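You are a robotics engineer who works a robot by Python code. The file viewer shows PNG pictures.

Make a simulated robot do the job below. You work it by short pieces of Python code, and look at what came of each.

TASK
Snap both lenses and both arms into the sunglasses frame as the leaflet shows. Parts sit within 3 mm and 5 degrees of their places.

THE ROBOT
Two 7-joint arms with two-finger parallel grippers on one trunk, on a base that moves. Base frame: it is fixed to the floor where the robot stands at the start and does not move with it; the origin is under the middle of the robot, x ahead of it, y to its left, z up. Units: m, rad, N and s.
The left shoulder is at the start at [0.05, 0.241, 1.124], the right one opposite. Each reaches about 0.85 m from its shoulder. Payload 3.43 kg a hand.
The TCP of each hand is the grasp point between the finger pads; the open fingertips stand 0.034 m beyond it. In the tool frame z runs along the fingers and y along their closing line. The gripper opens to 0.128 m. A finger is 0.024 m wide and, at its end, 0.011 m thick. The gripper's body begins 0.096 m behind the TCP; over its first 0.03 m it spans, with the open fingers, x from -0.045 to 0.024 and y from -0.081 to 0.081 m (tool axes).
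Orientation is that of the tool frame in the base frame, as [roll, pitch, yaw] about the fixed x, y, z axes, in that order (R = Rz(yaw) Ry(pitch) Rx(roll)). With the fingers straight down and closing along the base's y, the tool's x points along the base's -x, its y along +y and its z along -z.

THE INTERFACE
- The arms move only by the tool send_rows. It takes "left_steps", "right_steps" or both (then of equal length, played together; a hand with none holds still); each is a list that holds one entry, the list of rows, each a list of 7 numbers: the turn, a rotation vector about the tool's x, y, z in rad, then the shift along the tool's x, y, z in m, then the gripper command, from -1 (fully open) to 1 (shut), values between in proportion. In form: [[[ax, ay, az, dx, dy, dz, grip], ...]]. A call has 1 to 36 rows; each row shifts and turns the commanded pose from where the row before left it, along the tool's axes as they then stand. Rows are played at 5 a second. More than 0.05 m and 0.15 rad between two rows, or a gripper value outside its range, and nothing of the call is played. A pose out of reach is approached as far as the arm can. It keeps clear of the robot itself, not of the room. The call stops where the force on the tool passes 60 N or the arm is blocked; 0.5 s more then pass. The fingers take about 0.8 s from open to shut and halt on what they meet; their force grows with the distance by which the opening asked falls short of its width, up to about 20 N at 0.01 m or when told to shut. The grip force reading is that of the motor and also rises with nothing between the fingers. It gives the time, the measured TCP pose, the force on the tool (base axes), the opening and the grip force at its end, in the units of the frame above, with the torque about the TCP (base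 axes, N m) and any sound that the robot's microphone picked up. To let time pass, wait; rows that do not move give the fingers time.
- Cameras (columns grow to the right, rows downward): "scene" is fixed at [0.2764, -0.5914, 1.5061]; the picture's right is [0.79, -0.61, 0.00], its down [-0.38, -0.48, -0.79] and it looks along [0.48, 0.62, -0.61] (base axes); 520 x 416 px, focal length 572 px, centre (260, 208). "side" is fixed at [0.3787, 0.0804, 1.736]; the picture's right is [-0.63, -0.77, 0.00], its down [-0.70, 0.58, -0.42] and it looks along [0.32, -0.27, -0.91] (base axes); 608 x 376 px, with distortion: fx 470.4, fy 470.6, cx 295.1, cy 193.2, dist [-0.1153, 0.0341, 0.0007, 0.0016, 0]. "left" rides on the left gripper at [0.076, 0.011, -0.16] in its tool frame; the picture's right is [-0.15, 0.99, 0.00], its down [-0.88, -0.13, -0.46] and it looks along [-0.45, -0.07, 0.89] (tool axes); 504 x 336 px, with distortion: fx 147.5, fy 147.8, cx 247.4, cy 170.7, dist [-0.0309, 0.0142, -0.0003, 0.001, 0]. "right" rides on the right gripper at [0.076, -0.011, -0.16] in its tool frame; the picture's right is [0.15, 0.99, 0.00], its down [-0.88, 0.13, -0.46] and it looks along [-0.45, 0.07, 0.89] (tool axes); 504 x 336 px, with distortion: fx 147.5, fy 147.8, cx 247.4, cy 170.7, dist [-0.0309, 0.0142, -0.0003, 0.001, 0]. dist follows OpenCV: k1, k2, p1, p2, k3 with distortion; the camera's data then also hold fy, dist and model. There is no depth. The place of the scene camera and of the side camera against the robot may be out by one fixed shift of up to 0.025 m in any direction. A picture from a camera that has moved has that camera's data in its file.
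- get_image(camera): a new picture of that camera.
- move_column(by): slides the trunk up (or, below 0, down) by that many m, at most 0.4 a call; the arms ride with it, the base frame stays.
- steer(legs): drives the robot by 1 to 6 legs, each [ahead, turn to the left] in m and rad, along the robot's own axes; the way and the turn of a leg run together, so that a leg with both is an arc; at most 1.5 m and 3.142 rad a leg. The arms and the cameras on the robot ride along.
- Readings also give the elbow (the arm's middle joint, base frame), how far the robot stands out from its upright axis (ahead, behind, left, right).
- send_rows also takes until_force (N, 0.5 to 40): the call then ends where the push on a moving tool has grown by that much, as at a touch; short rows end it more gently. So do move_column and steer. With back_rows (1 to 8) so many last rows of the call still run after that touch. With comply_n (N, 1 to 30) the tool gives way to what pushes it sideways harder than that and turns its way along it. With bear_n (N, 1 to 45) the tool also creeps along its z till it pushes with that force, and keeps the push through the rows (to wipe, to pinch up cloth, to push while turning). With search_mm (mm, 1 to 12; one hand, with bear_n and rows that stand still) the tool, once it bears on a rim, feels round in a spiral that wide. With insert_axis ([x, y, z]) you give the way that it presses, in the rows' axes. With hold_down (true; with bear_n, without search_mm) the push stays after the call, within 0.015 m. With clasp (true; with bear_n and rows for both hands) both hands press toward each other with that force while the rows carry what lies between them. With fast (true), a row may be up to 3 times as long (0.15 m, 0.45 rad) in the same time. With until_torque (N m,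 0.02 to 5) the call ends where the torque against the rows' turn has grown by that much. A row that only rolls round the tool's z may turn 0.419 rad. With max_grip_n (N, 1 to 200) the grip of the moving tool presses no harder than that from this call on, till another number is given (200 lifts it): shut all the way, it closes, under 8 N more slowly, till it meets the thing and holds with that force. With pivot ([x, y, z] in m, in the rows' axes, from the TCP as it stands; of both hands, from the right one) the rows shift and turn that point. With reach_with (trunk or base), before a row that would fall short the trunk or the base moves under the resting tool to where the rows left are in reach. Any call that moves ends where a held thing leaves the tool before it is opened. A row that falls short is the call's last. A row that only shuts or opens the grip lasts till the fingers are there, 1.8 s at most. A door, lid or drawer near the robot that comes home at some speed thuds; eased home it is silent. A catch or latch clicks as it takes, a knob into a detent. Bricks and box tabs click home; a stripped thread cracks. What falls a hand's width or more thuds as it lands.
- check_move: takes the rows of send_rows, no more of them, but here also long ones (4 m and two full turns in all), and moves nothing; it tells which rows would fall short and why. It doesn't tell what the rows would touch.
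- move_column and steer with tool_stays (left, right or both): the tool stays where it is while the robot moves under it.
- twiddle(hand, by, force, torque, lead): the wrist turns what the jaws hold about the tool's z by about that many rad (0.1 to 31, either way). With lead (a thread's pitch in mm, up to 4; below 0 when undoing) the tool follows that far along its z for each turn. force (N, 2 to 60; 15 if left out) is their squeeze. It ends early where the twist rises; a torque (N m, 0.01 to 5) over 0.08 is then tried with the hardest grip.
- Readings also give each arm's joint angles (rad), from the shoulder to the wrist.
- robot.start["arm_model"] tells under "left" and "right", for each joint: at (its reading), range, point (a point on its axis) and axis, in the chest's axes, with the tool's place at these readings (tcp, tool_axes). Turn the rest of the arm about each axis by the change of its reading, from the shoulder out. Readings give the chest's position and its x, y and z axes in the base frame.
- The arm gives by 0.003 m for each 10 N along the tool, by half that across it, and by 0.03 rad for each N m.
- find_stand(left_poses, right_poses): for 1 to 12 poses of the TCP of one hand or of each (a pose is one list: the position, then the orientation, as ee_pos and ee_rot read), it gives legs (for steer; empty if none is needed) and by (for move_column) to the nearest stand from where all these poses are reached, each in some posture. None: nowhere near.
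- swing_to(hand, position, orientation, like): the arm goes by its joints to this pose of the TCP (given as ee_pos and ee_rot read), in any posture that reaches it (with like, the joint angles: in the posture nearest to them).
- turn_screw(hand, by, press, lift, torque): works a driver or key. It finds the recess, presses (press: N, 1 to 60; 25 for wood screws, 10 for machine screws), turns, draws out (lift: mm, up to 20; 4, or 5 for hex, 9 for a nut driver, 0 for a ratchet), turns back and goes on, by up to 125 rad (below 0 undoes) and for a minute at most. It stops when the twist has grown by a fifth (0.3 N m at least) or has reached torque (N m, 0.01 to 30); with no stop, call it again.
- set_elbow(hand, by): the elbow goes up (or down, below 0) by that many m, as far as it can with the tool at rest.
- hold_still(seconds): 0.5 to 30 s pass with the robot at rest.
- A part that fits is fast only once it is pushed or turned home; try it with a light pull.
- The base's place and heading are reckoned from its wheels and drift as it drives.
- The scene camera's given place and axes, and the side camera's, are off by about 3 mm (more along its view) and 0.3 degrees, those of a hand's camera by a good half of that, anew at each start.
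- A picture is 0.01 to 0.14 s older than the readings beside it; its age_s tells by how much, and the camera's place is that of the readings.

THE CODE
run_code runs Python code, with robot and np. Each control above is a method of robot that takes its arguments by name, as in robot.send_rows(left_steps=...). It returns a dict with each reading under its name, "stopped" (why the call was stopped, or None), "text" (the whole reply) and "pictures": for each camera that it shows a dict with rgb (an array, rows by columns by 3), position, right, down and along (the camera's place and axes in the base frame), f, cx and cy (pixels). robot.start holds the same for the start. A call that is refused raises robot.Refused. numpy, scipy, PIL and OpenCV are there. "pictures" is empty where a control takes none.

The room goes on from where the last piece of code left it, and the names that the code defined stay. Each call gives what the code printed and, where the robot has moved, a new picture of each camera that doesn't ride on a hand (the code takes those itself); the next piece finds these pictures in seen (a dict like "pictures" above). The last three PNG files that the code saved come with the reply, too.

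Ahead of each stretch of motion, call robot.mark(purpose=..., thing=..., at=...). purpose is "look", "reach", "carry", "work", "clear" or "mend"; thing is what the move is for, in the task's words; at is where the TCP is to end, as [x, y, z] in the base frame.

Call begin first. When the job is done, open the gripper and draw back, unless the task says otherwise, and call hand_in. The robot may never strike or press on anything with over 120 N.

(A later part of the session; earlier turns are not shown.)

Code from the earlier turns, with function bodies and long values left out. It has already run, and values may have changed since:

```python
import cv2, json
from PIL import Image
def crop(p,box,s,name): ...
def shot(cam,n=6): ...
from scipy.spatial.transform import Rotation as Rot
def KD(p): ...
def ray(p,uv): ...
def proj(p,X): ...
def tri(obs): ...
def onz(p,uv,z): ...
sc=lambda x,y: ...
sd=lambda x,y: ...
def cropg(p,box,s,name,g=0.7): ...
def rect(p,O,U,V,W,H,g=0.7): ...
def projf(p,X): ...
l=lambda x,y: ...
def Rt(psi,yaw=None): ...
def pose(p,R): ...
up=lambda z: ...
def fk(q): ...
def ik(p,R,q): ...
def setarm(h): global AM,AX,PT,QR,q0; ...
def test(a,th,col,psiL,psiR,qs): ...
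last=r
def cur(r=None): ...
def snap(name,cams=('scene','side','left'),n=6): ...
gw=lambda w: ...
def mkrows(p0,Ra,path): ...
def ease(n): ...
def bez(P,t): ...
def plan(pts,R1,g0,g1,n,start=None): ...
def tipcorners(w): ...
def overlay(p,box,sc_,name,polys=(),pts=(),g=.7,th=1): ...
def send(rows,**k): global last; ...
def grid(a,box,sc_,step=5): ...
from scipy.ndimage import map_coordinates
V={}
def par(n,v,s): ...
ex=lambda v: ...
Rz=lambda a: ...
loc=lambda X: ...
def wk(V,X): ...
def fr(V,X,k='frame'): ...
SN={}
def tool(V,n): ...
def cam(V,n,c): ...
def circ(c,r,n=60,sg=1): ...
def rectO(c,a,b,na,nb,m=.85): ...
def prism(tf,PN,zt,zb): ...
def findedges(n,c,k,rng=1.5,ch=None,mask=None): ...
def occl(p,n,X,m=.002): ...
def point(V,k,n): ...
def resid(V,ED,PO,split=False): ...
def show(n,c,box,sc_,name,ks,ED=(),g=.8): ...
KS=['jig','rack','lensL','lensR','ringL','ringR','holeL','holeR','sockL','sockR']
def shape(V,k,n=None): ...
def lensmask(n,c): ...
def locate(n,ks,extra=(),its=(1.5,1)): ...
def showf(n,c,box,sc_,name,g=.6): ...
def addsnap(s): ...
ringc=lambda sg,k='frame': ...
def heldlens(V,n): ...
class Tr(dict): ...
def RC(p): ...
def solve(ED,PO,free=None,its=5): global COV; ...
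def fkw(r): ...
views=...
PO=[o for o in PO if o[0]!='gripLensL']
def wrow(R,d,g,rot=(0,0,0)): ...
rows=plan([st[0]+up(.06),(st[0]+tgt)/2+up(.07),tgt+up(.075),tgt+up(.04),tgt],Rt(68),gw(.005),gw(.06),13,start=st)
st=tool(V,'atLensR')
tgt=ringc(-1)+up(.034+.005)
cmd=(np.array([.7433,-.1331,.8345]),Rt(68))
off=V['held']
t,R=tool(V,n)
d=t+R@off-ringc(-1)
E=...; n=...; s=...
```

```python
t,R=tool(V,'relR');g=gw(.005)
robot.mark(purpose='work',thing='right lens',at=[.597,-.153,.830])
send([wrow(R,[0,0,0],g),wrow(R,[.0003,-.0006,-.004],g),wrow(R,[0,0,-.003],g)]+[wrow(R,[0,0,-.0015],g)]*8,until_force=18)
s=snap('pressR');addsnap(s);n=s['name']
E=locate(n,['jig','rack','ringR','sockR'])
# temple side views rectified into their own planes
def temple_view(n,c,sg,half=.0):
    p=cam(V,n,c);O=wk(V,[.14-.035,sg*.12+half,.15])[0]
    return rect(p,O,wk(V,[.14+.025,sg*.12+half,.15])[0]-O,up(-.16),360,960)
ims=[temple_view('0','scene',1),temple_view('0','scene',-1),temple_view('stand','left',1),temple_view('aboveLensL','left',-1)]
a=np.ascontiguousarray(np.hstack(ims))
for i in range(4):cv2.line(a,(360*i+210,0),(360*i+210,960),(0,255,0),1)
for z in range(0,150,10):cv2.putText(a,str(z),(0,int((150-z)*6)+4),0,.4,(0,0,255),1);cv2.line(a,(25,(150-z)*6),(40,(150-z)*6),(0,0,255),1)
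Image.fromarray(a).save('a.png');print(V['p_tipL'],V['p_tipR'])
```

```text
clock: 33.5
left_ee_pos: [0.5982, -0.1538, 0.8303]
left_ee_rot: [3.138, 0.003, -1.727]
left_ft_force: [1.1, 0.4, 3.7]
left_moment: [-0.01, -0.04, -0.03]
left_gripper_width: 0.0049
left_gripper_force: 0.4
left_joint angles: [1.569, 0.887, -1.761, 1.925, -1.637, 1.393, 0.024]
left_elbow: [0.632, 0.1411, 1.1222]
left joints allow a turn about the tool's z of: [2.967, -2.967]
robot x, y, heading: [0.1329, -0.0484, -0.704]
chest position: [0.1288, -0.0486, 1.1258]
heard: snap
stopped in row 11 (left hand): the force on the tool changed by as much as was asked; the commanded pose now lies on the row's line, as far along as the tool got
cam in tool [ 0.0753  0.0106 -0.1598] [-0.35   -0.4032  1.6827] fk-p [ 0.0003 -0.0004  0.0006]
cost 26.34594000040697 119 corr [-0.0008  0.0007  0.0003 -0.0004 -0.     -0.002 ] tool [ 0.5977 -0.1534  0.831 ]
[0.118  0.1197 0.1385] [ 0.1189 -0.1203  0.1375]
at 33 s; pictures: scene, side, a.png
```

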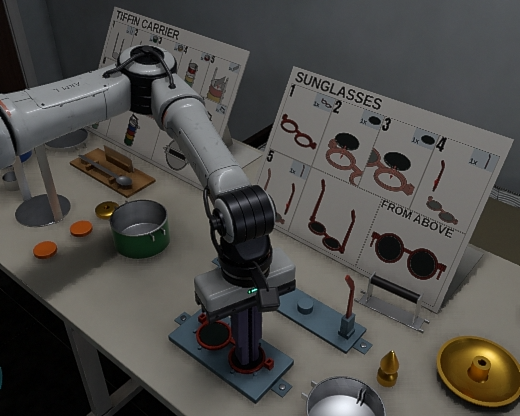

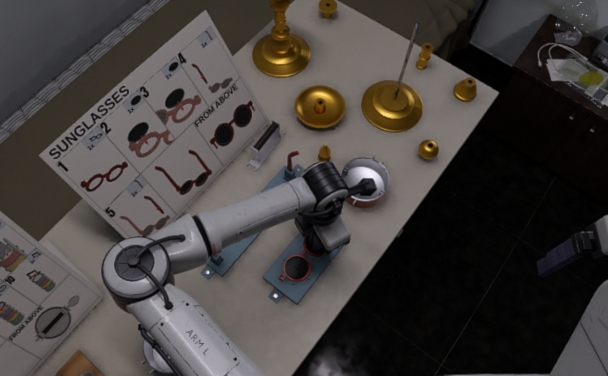

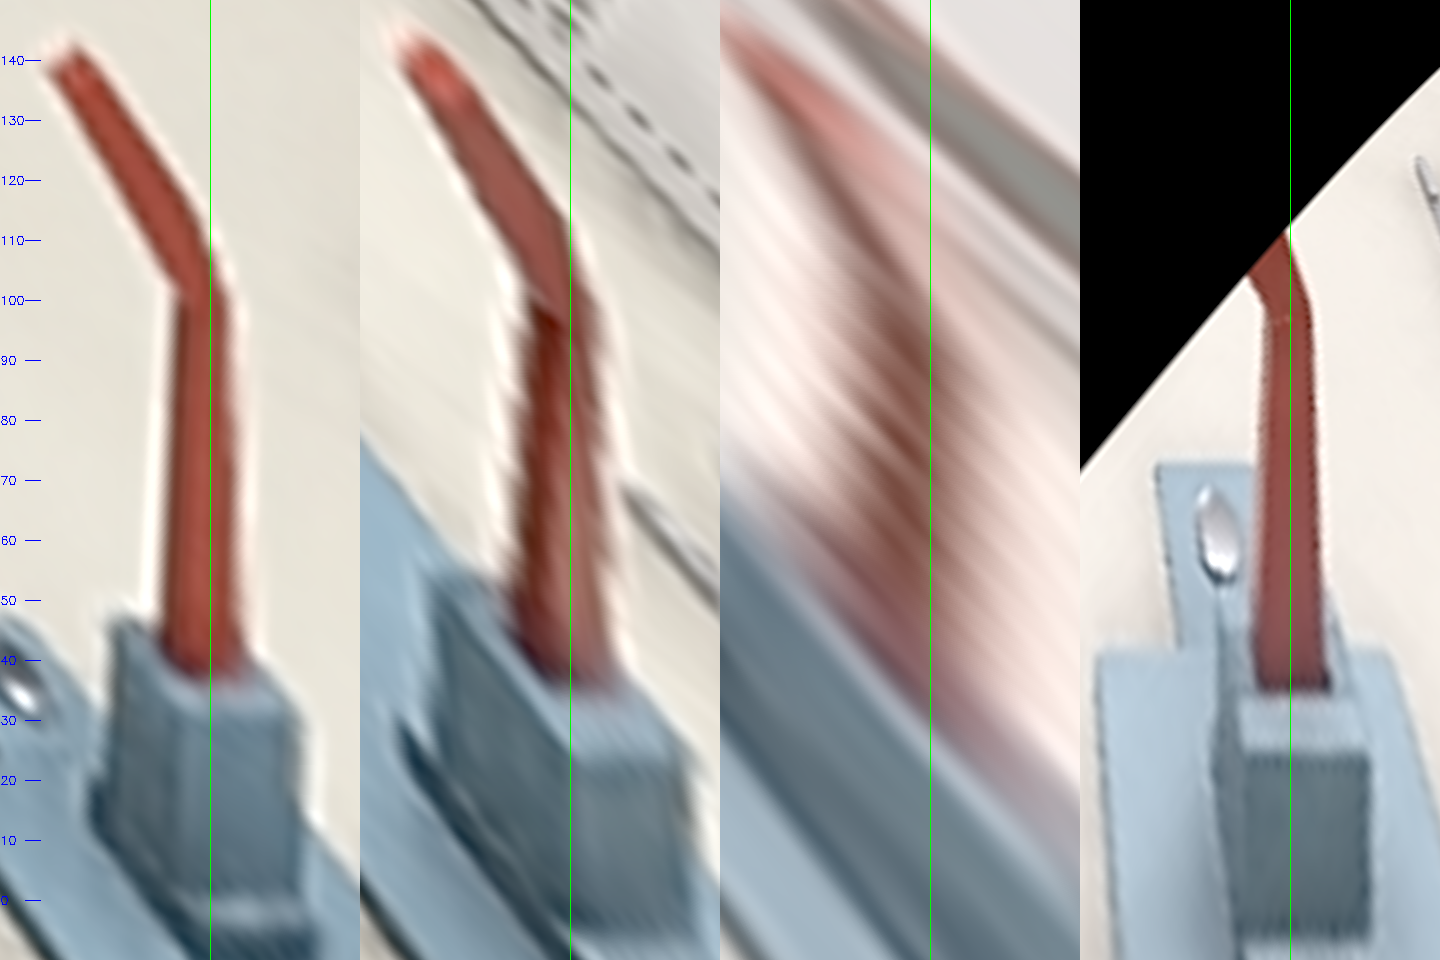

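```python
def wp(u,v,z): p=wk(V,[u,v,0])[0];p[2]=z;return p
def plan2(st,pts,R1,gfun,n,rend=1.):
    p0,Ra=st;rv=Rot.from_matrix(Ra.T@R1).as_rotvec();m=int(round(n*rend));rt=np.r_[ease(m),np.ones(n-m)]
    path=[(bez([p0]+list(pts),t),Ra@ex(rv*a),gfun(t)) for t,a in zip(ease(n),rt)]
    rows=mkrows(p0,Ra,path);a=np.array(rows);print('max row',np.linalg.norm(a[:,:3],axis=1).max().round(3),np.linalg.norm(a[:,3:6],axis=1).max().round(4))
    return rows,path
tw=lambda X:Rz(V['work'][3]).T@(X-V['work'][:3])
st=tool(V,'pressR');st=(st[0]-up(.0008),st[1])
tgt=wp(.1395,.1199,.879)
rows,path=plan2(st,[st[0]+up(.085),wp(.01,.12,.925),wp(.06,.12,.91),wp(.10,.12,.89),tgt],Rt(0),lambda t:gw(np.interp(t,[0,.5],[.005,.032])),16,.72)
for p_,R_,g_ in path:print(tw(p_),np.degrees(Rot.from_matrix(R_@Rt(0).T).as_rotvec()[2]).round(1))
ck=robot.check_move(left_steps=[rows])['text'];print(ck);assert 'every row' in ck
robot.mark(purpose='reach',thing='left arm of the sunglasses',at=[float(t) for t in tgt])
send(rows);print(tgt)
s=snap('atArmL');addsnap(s);n=s['name']
FK_=['jig','rack','ringR','sockR','ringL','sockL']
E=locate(n,FK_);print(tw(tool(V,n)[0]))
show(n,'left',(60,0,360,230),5,'a.png',FK_,E);showf(n,'scene',(200,210,270,285),14,'b.png');
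```

```text
max row 0.128 0.0261
[ 0.0006 -0.0327  0.0536] 64.9
[ 0.0012 -0.0266  0.069 ] 60.4
[ 0.0027 -0.0142  0.0846] 54.8
[0.0058 0.0043 0.0984] 48.4
[0.0111 0.027  0.1092] 41.3
[0.0189 0.0509 0.1163] 34.0
[0.0293 0.073  0.1196] 26.7
[0.042  0.0911 0.1196] 19.6
[0.0563 0.1042 0.117 ] 13.2
[0.0714 0.1125 0.1127] 7.6
[0.0865 0.117  0.1077] 3.1
[0.1007 0.119  0.1026] -0.0
[0.1135 0.1198 0.098 ] -0.0
[0.1245 0.1199 0.0943] -0.0
[0.1332 0.1199 0.0915] -0.0
[0.1395 0.1199 0.0896] -0.0
every row is in reach
clock: 36.9
left_ee_pos: [0.6983, 0.0292, 0.8786]
left_ee_rot: [-3.138, -0.004, -2.912]
left_ft_force: [-0.5, 0.7, 0.4]
left_moment: [-0.03, 0.04, 0.01]
left_gripper_width: 0.0323
left_gripper_force: 0.1
left_joint angles: [1.616, 1.454, -1.658, 1.923, -1.576, 1.525, -1.735]
left_elbow: [0.5629, 0.2979, 1.1259]
left joints allow a turn about the tool's z of: [1.222, -4.712]
robot x, y, heading: [0.1329, -0.0483, -0.704]
chest position: [0.1291, -0.0486, 1.1259]
[0.6984 0.028  0.879 ]
cam in tool [ 0.0769  0.0123 -0.158 ] [-0.3491 -0.407   1.6815] fk-p [-0.0006 -0.0003 -0.0007]
cost 54.78991329274087 265 corr [-0.0001  0.0007  0.0003 -0.0012 -0.0012 -0.0019] tool [0.6977 0.0297 0.8783]
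[0.1392 0.1217 0.089 ]
at 37 s; pictures: scene, side, a.png, b.png
```

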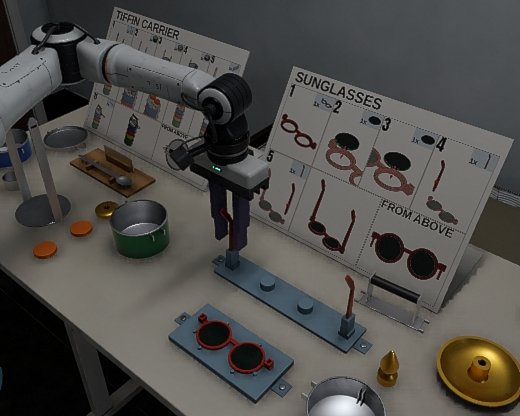

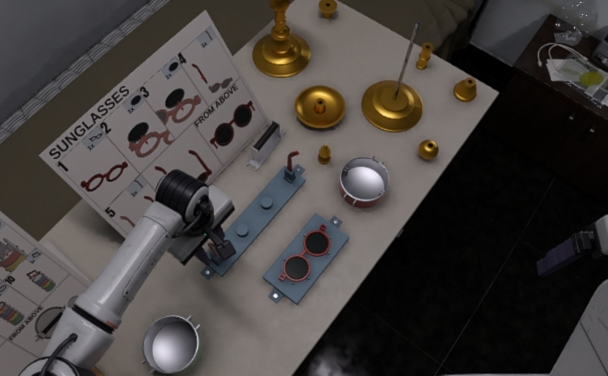

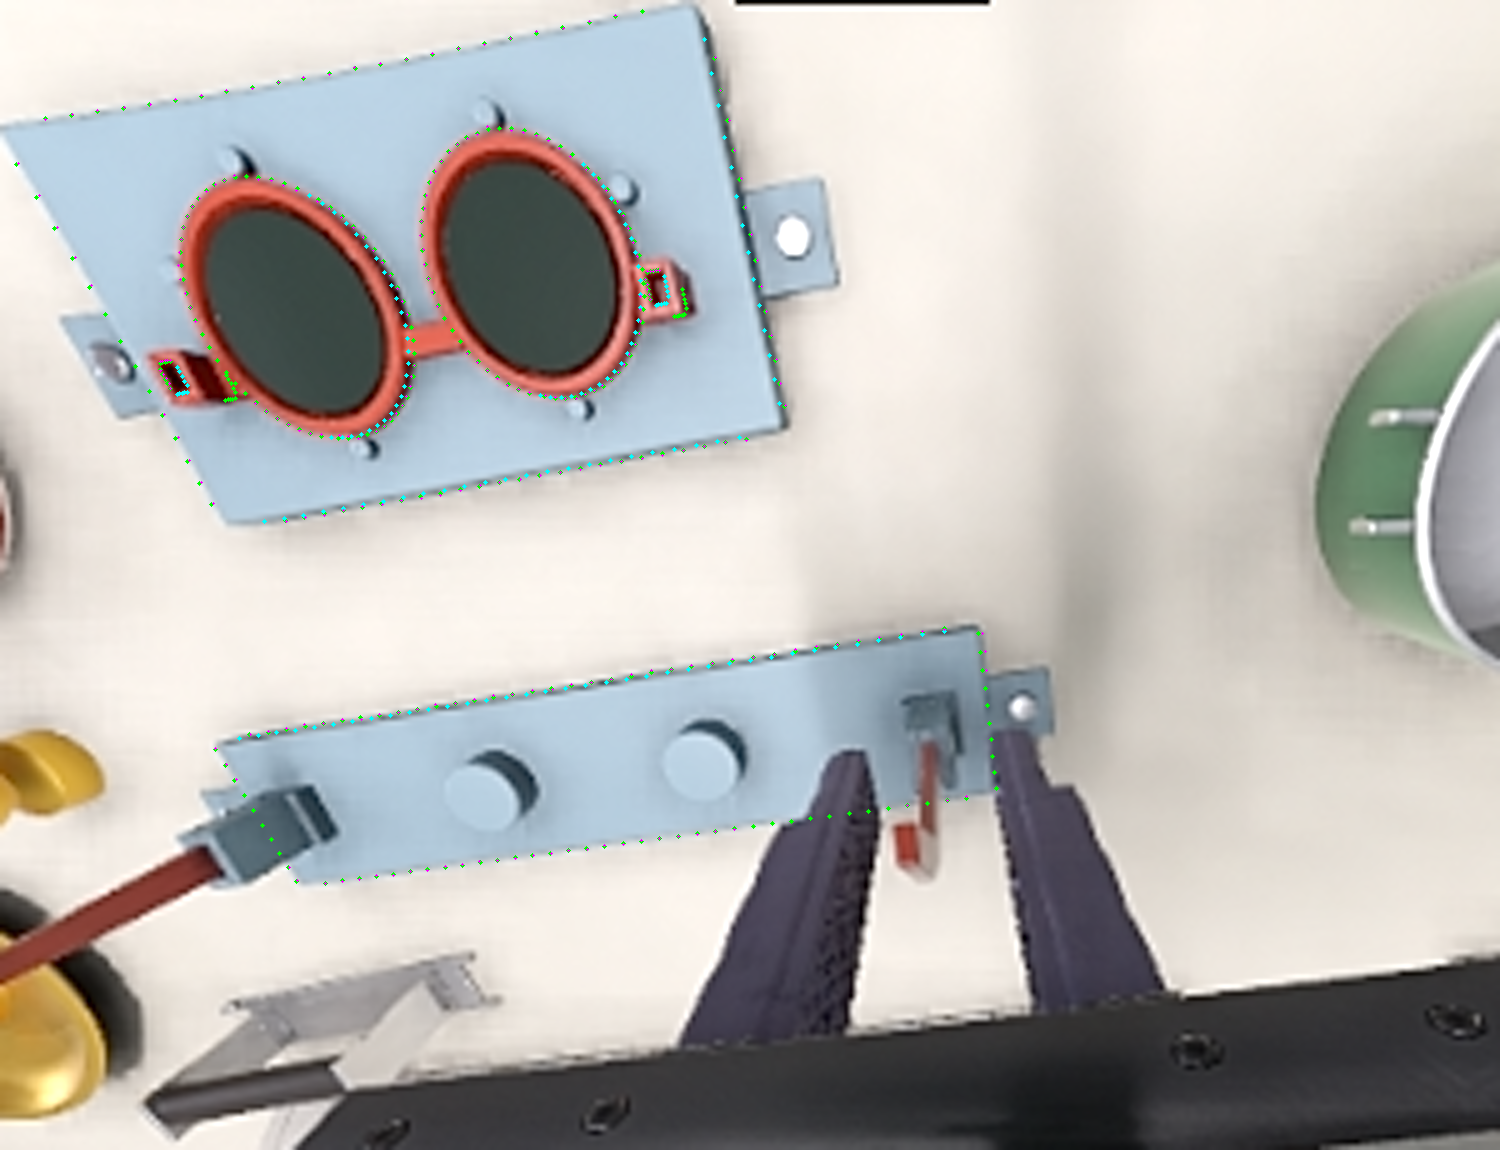

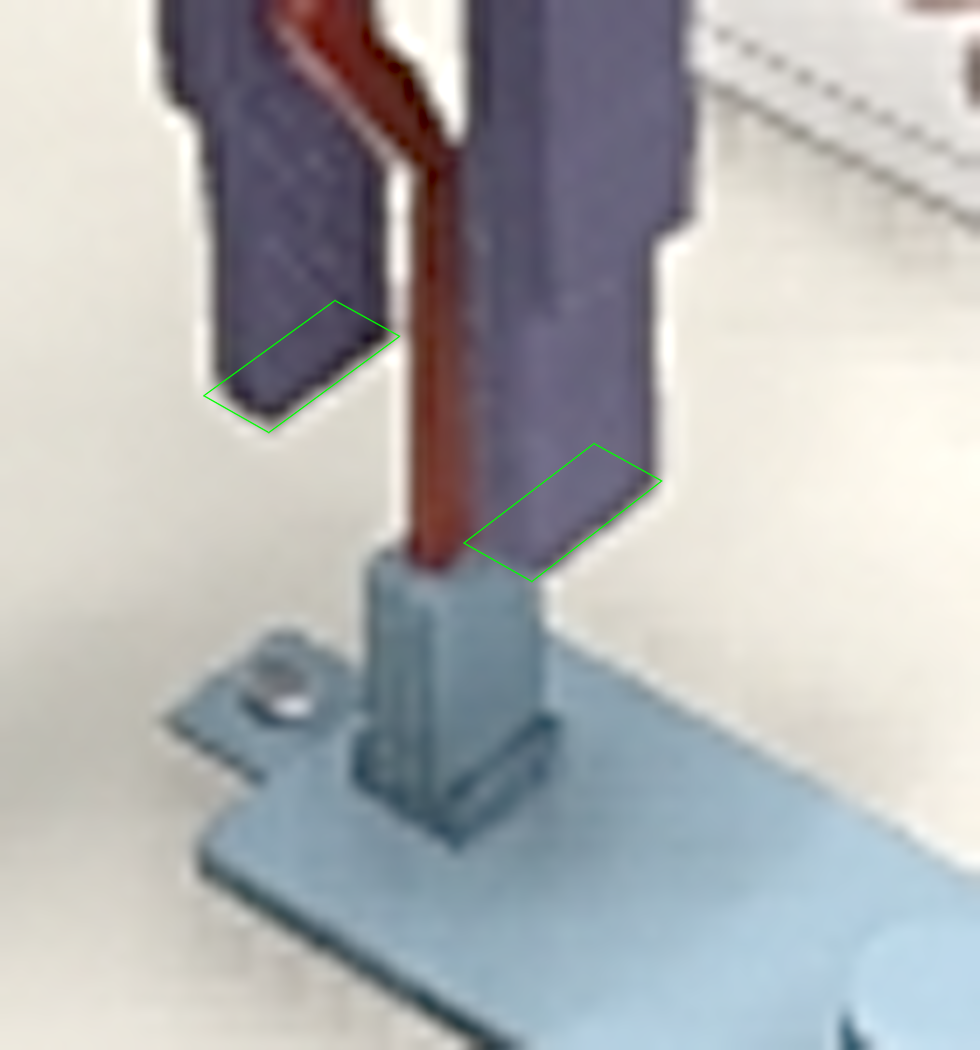

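```python
views[('atArmL','left')]=FK_;views[('atLensR','left')]=['jig','rack','lensR','ringR','holeR','sockR','sockL','ringL'];views[('relR','left')]=['jig','rack','ringR','ringL']
PO+=[('atArmL','left','jigscrewL',(60+793/5,236/5),.4),('atArmL','left','rackscrewL',(60+1022/5,707/5),.4),('atArmL','left','jigscrewR',(60+112/5,363/5),.5),('atArmL','left','tipL',(60+906/5,846/5),1.0),
('atLensR','left','jigscrewR',(140+965/5,250/5),.4),('atLensR','left','rackscrewR',(140+336/5,392/5),.4),('atLensR','left','tipR',(140+374/5,440/5),1.0),
('atArmL','scene',(-1,1),(200+390/14,210+333/14),.4),('atArmL','scene',(1,1),(200+268/14,210+424/14),.4),
('atLensR','scene',(-1,-1),(275+678/14,275+238/14),.4),('atLensR','scene',(1,-1),(275+783/14,275+364/14),.4)]
for rng in[1,1]:
    ED=[findedges(n,c,k,rng,mask=lensmask(n,c) if k[:4]=='lens' else None) for (n,c),ks in views.items() for k in ks]
    print(solve(ED,PO))
for k in ['work','he','fing','frame','sock','rack','p_tipL','p_tipR','t_atArmL']:print(k,V[k],COV[k])
for o,r_ in zip(PO,resid(V,[],PO,True)):
    if o[0]!='0' and isinstance(o[2],tuple):print(o[:3],(r_*o[4]).round(2))
YAW=V['work'][3];n='atArmL';t,R=tool(V,n);print(tw(t),Rot.from_matrix(Rt(0).T@R).as_rotvec())
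C=tipcorners(SN[n]['w'])@R.T+t
box=lambda u,v,z,a,b:wk(V,[[u-a,v-b,z],[u+a,v-b,z],[u+a,v+b,z],[u-a,v+b,z]])
overlay(cam(V,n,'left'),(215,130,280,190),18,'a.png',[C[:4],C[4:],box(.14,.12,.04,.0055,.002),box(.14,.12,.1,.0035,.002)],[wk(V,V['p_tipL'])]);
```

```text
432.3727525997108
426.6275570963191
work [ 0.5894 -0.1205  0.7893  0.2275] [0.0002 0.0003 0.0005 0.0014]
he [-0.0011  0.001   0.002   0.0015 -0.0003 -0.0018] [0.0004 0.0003 0.0006 0.0008 0.001  0.0014]
fing [0.0116 0.0009 0.0339] [0.0002 0.0002 0.0003]
frame [ 0.0001 -0.0003 -0.0001] [0.     0.0001 0.0007]
sock [0.0102 0.068  0.0151 0.0035 0.0024] [0.0001 0.0001 0.0003 0.0002 0.0002]
rack [ 0.14   -0.0002  0.0303  0.1401 -0.0037] [0.0002 0.0001 0.0001 0.0002 0.0003]
p_tipL [0.1182 0.12   0.1384] [0.0007 0.0005 0.001 ]
p_tipR [ 0.1181 -0.1204  0.1385] [0.0005 0.0004 0.0009]
t_atArmL [-0.0001  0.0003  0.0002 -0.0007 -0.0007 -0.0012] [0.0003 0.0003 0.0002 0.0009 0.001  0.0007]
('aboveLensL', 'left', (1, -1)) [0.09 0.07]
('aboveLensL', 'left', (-1, -1)) [-0.08  0.6 ]
('aboveLensL', 'left', (1, 1)) [0.02 0.33]
('stand', 'left', (1, -1)) [-0.14 -0.11]
('stand', 'left', (-1, -1)) [-0.36 -0.33]
('stand', 'left', (1, 1)) [-0.04  0.2 ]
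('stand', 'left', (-1, 1)) [-0.11  0.44]
('stand', 'scene', (1, 1)) [-0.08 -0.08]
('stand', 'scene', (-1, 1)) [-0.13  0.13]
('aboveLensL', 'scene', (-1, -1)) [-0.5   0.14]
('aboveLensL', 'scene', (1, -1)) [-0.14  0.43]
('aboveLensL', 'scene', (1, 1)) [-0.29 -0.22]
('atLensL', 'scene', (-1, -1)) [-0.48  0.12]
('atArmL', 'scene', (-1, 1)) [0.24 0.2 ]
('atArmL', 'scene', (1, 1)) [-0.11  0.35]
('atLensR', 'scene', (-1, -1)) [-0.32 -0.08]
('atLensR', 'scene', (1, -1)) [-0.03  0.  ]
[0.1393 0.1215 0.089 ] [ 0.0052  0.0033 -0.003 ]
at 37 s; pictures: a.png
```

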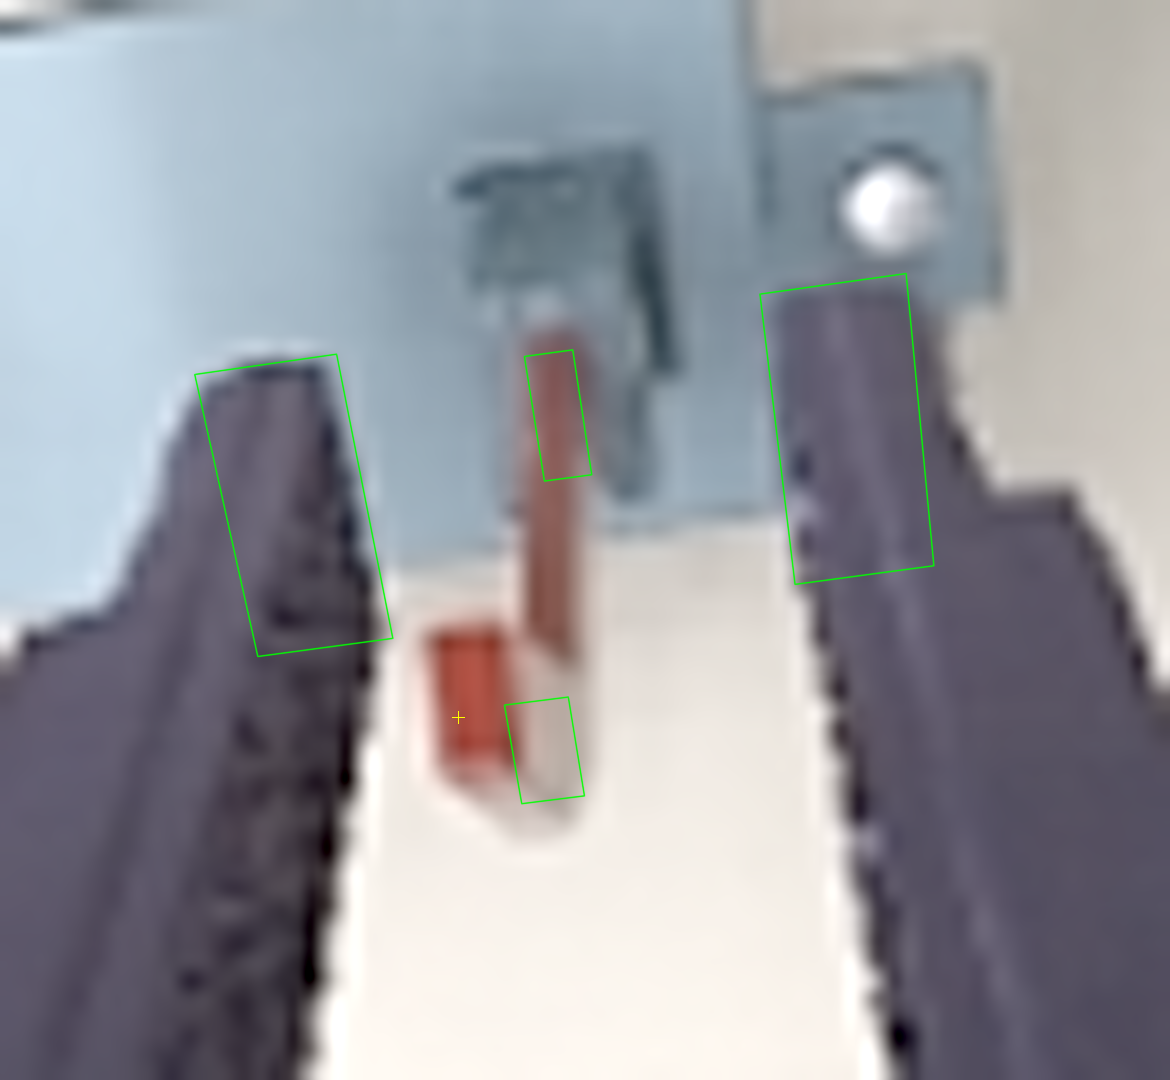

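```python
send([[0,0,0,0,-.0013,0,gw(.016)],[0,0,0,0,0,0,1],[0,0,0,0,0,0,1]],max_grip_n=200)
s=snap('gripArmL');addsnap(s);n=s['name']
E=locate(n,FK_);t,R=tool(V,n);print(tw(t),Rot.from_matrix(Rt(0).T@R).as_rotvec())
cropg(s['left'],(215,125,280,190),14,'a.png',.6);showf(n,'scene',(200,200,270,275),12,'b.png');
```

```text
clock: 37.8
left_ee_pos: [0.699, 0.0286, 0.8787]
left_ee_rot: [-3.139, -0.002, -2.912]
left_ft_force: [-0.5, 1.6, -0.3]
left_mean force: [0.25, 0.91, -0.11]
left_moment: [0.05, 0.01, 0.0]
left_gripper_width: 0.0035
left_gripper_force: 20.0
left_joint angles: [1.614, 1.447, -1.656, 1.92, -1.578, 1.529, -1.731]
left_elbow: [0.5642, 0.2976, 1.1275]
left joints allow a turn about the tool's z of: [1.222, -4.712]
robot x, y, heading: [0.1329, -0.0483, -0.704]
chest position: [0.129, -0.0485, 1.1259]
cam in tool [ 0.0765  0.0109 -0.1591] [-0.3515 -0.4055  1.6827] fk-p [-0.001  -0.0008 -0.0007]
cost 41.9269150955263 264 corr [-0.0002 -0.      0.0002 -0.0015 -0.0009 -0.0011] tool [0.698  0.0279 0.8783]
[0.1393 0.1201 0.0891] [ 0.0026  0.0017 -0.003 ]
at 38 s; pictures: scene, side, a.png, b.png
```

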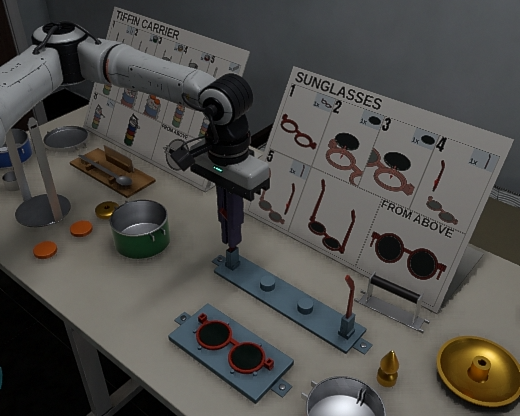

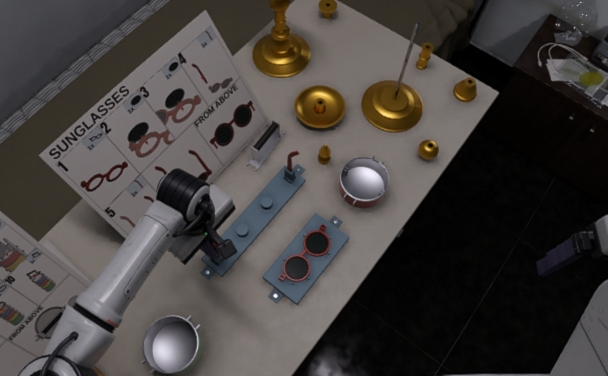

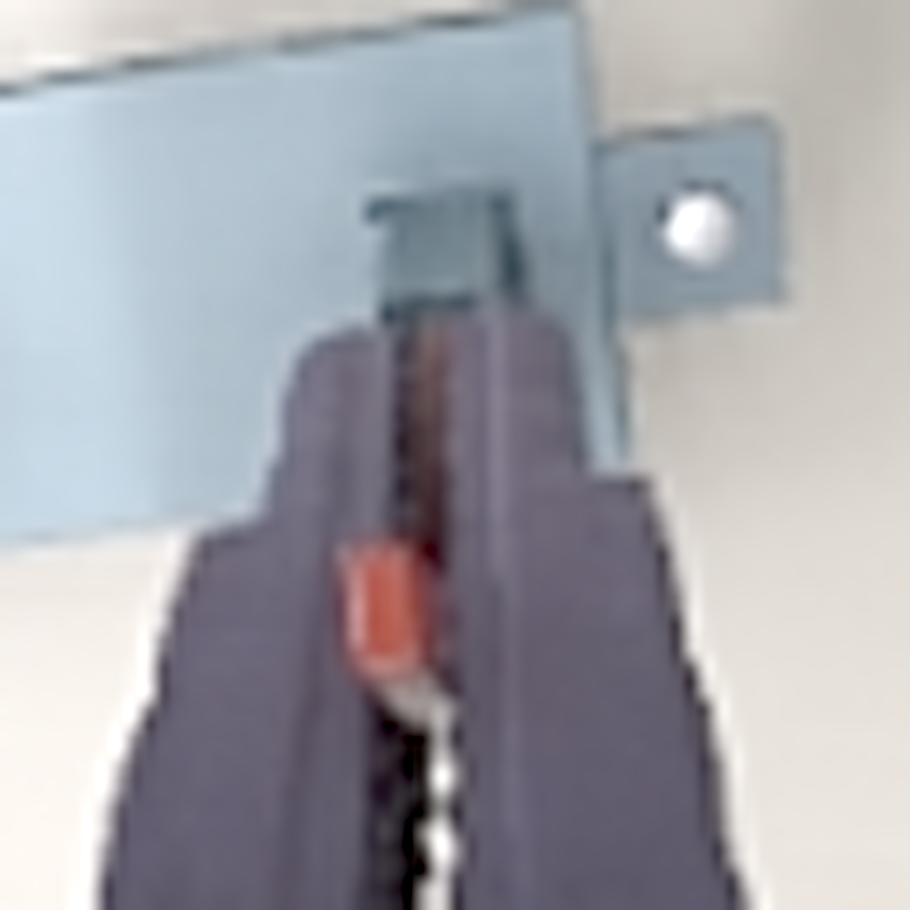

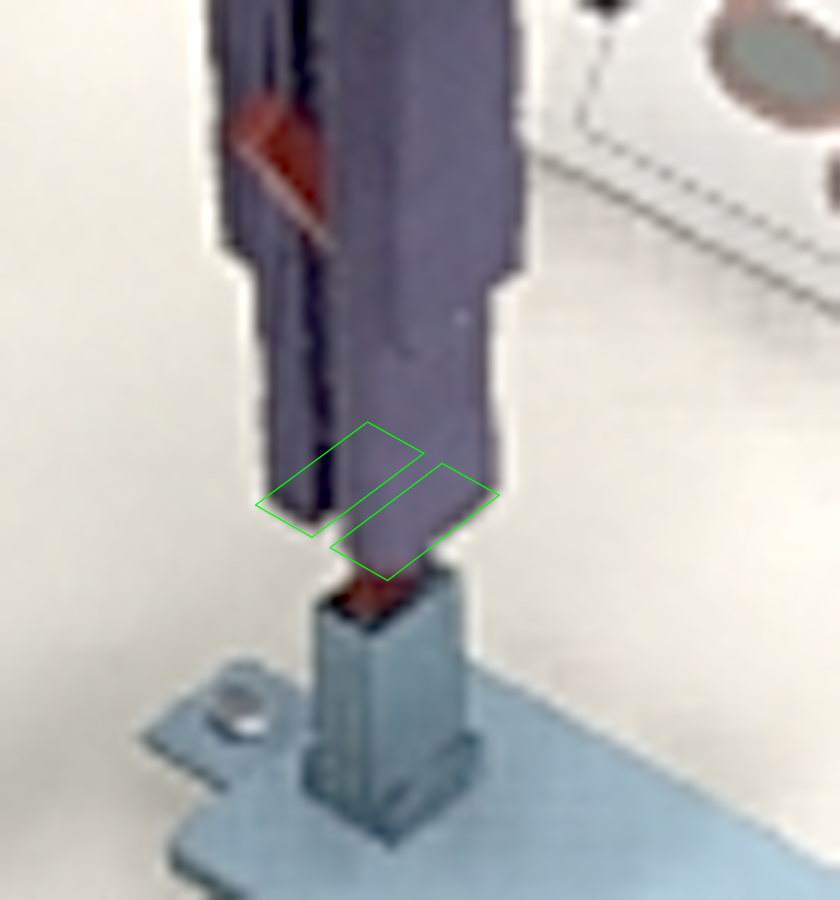

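```python
def carry_arm(st,tgt):
    p0,R=st;path=[(p0+up(z),R,1) for z in[.005,.015,.03,.048]]
    p1=p0+up(.048);pts=[p1,p1+up(.035),tgt+up(.06),tgt+up(.03),tgt];rv=Rot.from_matrix(R.T@Rt(0)).as_rotvec()
    for t in[.12,.25,.38,.51,.64,.76,.87,.95,1]:path.append((bez(pts,t),R,1))
    rows=mkrows(p0,R,path);print([tw(p[0]).round(3) for p in path]);return rows
sockc=lambda sg:fr(V,[V['sock'][0],sg*V['sock'][1],V['sock'][2]])[0]
st=tool(V,'gripArmL');st=(st[0],Rt(0))
tgt=sockc(1)+Rz(YAW)@[-.0005,0,0];tgt[2]=.902
robot.mark(purpose='carry',thing='left arm of the sunglasses',at=[float(t) for t in tgt-up(.018)])
send(carry_arm(st,tgt));print(tgt)
s=snap('overSockL');addsnap(s);n=s['name']
E=locate(n,['jig','rack','ringR','sockR','ringL']);t,R=tool(V,n);print(tw(t),Rot.from_matrix(Rt(0).T@R).as_rotvec())
cropg(s['left'],(220,115,270,165),20,'a.png',.6);cropg(s['scene'],(175,275,230,335),18,'b.png',.6);cropg(s['side'],(250,245,310,305),16,'c.png',.6);
```

```text
[array([0.139, 0.12 , 0.094]), array([0.139, 0.12 , 0.104]), array([0.139, 0.12 , 0.119]), array([0.139, 0.12 , 0.137]), array([0.13 , 0.116, 0.151]), array([0.105, 0.106, 0.16 ]), array([0.076, 0.094, 0.162]), array([0.048, 0.083, 0.159]), array([0.027, 0.075, 0.151]), array([0.016, 0.07 , 0.14 ]), array([0.011, 0.068, 0.128]), array([0.01 , 0.068, 0.119]), array([0.01 , 0.068, 0.113])]
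clock: 40.8
left_ee_pos: [0.5841, -0.0536, 0.9022]
left_ee_rot: [-3.138, -0.002, -2.912]
left_ft_force: [0.3, 0.6, -0.1]
left_moment: [0.01, -0.06, 0.01]
left_gripper_width: 0.0035
left_gripper_force: 19.9
left_joint angles: [1.684, 1.255, -1.655, 2.236, -1.527, 1.564, -1.227]
left_elbow: [0.5979, 0.2471, 1.1386]
left joints allow a turn about the tool's z of: [1.745, -4.189]
robot x, y, heading: [0.1329, -0.0483, -0.704]
chest position: [0.1291, -0.0487, 1.126]
[ 0.5837 -0.0523  0.902 ]
cam in tool [ 0.075   0.0113 -0.1591] [-0.3514 -0.4055  1.6815] fk-p [-0.0011  0.0003 -0.001 ]
cost 45.17791502246936 160 corr [ 0.0004  0.0001 -0.     -0.0007 -0.001  -0.0003] tool [ 0.5837 -0.0533  0.9014]
[0.0095 0.0667 0.1121] [ 0.0036  0.0018 -0.0019]
at 41 s; pictures: scene, side, a.png, b.png, c.png
```

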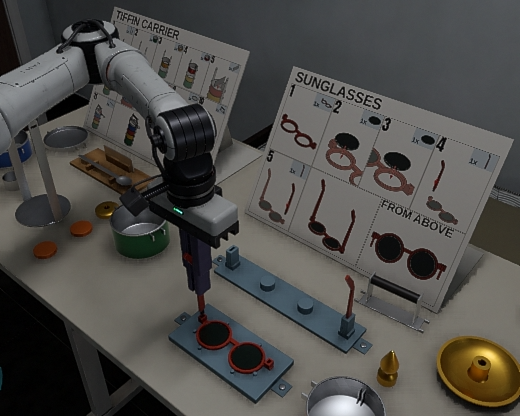

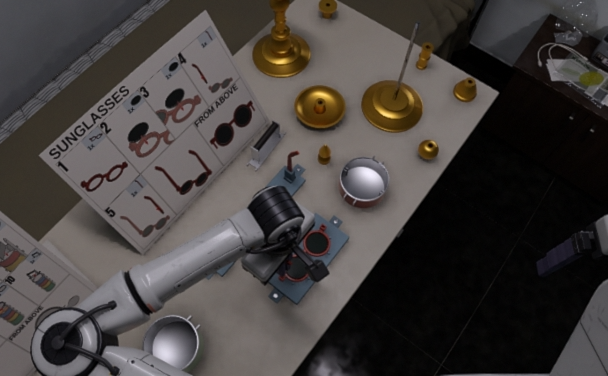

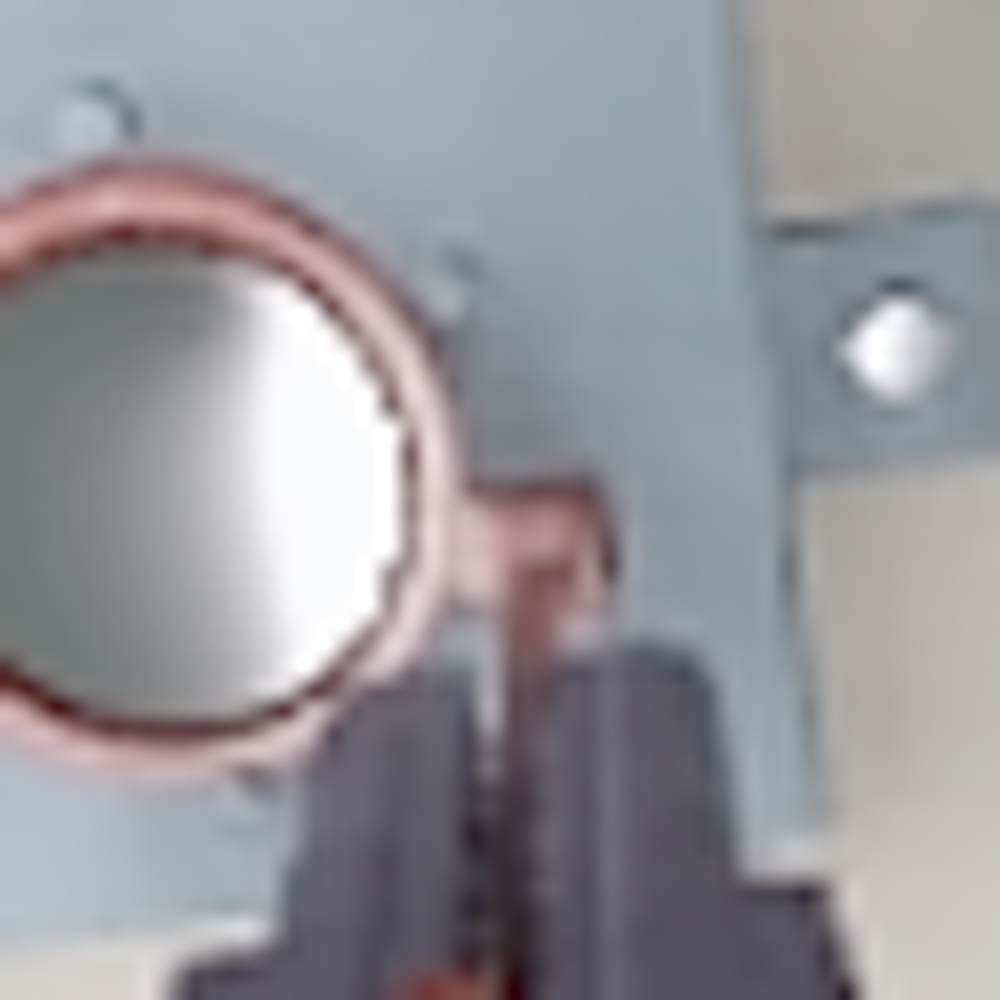

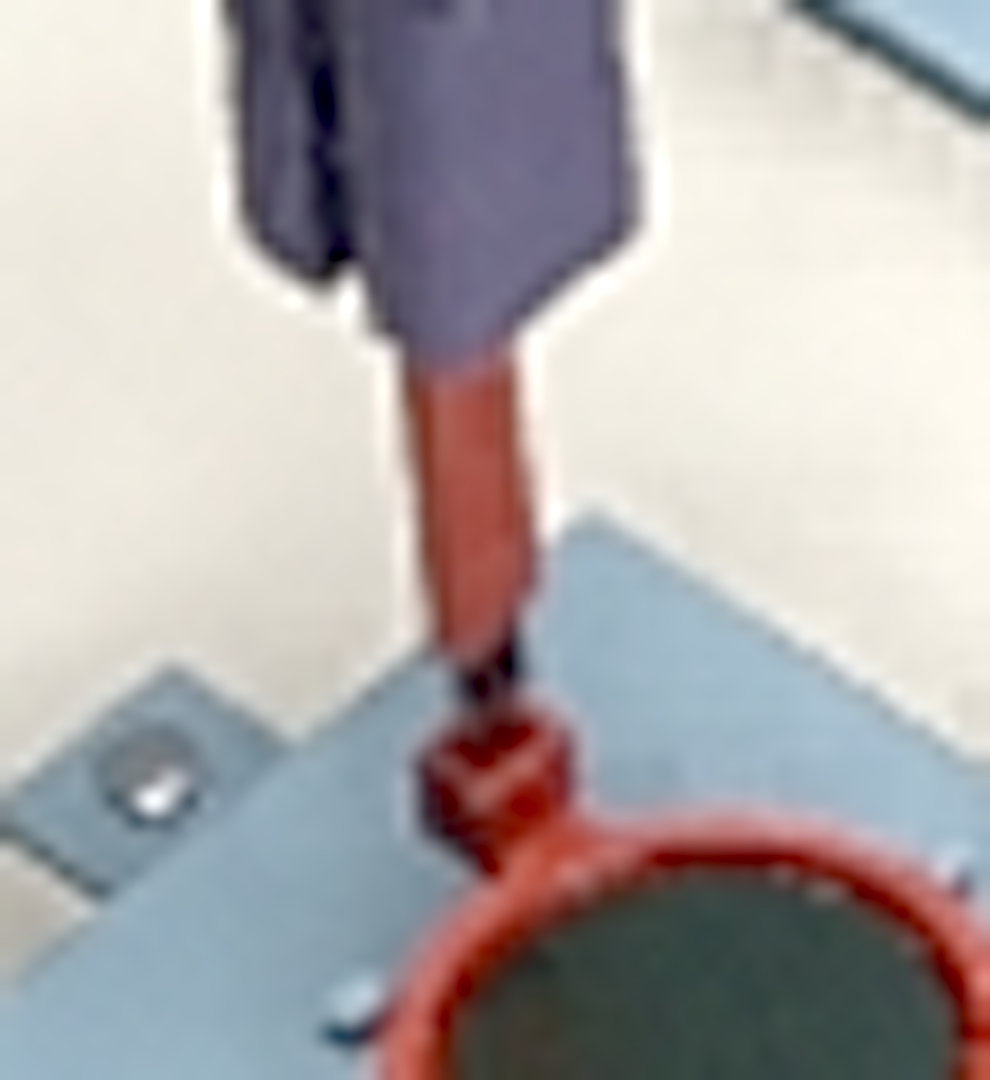

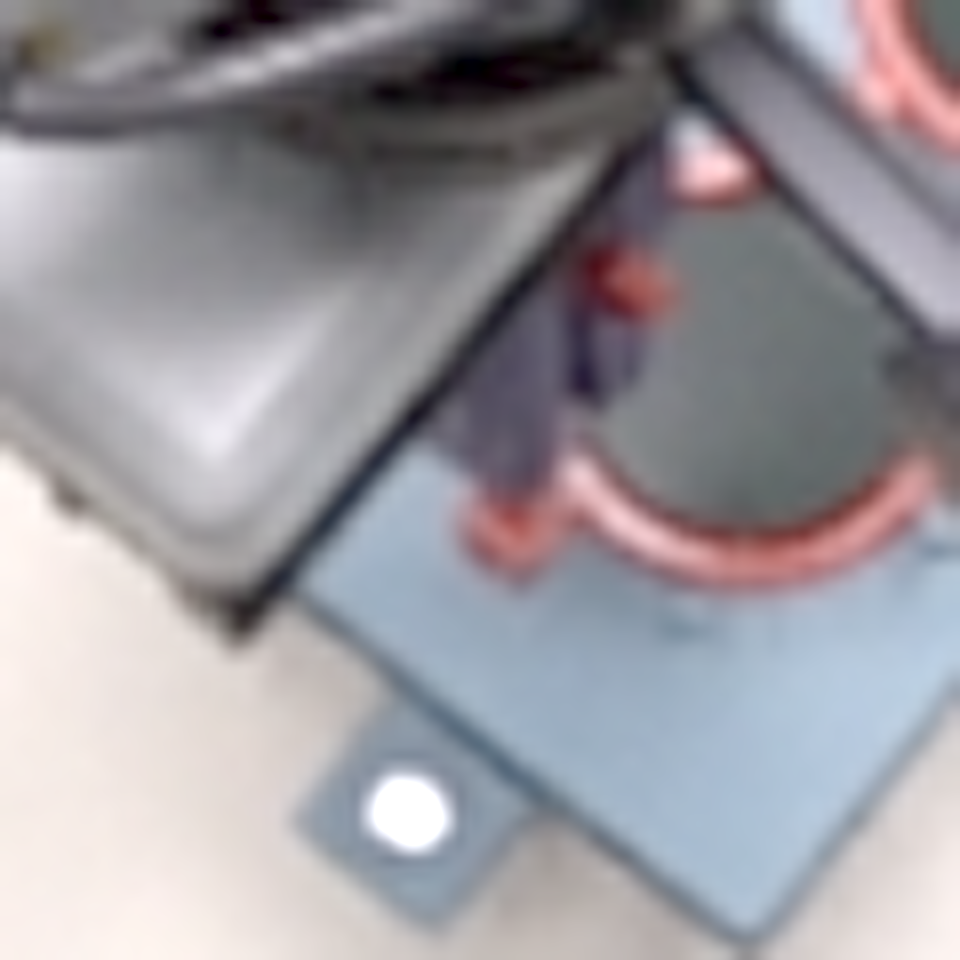

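```python
def shaft(n,zs,ch=(0,.5,.5),half=.011):
    t,R=tool(V,n);p=cam(V,n,'scene');im=p['f32']@np.array(ch);out=[]
    for z in zs:
        c=projf(p,t+R@[0,0,z])[0];d=projf(p,t+R@[0,0,z+.001])[0]-c;d/=np.linalg.norm(d);nn=np.array([d[1],-d[0]])
        kx=(projf(p,t+R@[.001,0,z])[0]-c)@nn;ky=(projf(p,t+R@[0,.001,z])[0]-c)@nn
        a=np.arange(-6,6.01,.05);Q=c+a[:,None]*nn-.5;I=map_coordinates(im,[Q[:,1],Q[:,0]],order=3);G=I[20:]-I[:-20];aa=a[10:-10]
        l_=aa[aa<0][G[aa<0].argmin()];r__=aa[aa>0][G[aa>0].argmax()];out.append([z*1000,(l_+r__)/2/kx,(r__-l_)/abs(kx)])
    print('px/mm',kx,ky);return np.array(out)
print(shaft(n,np.arange(.050,.086,.002)).round(2))
def tb(n,x,z,a,b):
    t,R=tool(V,n);return np.array([[x-a,-b,z],[x+a,-b,z],[x+a,b,z],[x-a,b,z]])@R.T+t
def sb(sg,a,b):
    q=V['sock'];return fr(V,[[q[0]+i*a,sg*q[1]+j*b,q[2]] for i,j in[(-1,-1),(1,-1),(1,1),(-1,1)]])
pl=[tb(n,-.0005,.077,.0055,.002),tb(n,-.0005,.086,.003,.0015),sb(1,.0035,.0024),sb(1,.0062,.0052)]
overlay(cam(V,n,'left'),(232,130,262,160),30,'a.png',pl,g=.6);overlay(cam(V,n,'scene'),(187,292,217,327),28,'b.png',pl,g=.6)
overlay(cam(V,'atArmL','left'),(177,45,207,72),30,'c.png',pl[2:],g=.8);
```

```text
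px/mm -0.4804139312676596 -0.4268402254987604
[[50.   -0.41 14.03]
 [52.   -0.31 14.05]
 [54.   -0.25 13.97]
 [56.   -0.26 13.78]
 [58.   -0.2  13.7 ]
 [60.   -0.31 13.51]
 [62.   -0.77 13.64]
 [64.   -1.08 14.06]
 [66.   -0.98 14.08]
 [68.   -0.93 14.21]
 [70.   -0.77 14.12]
 [72.   -0.67 14.35]
 [74.   -0.62 14.27]
 [76.   -0.57 13.97]
 [78.   -0.62 13.06]
 [80.    0.21 11.  ]
 [82.    0.52 11.23]
 [84.    1.35 12.7 ]]
at 41 s; pictures: a.png, b.png, c.png
```

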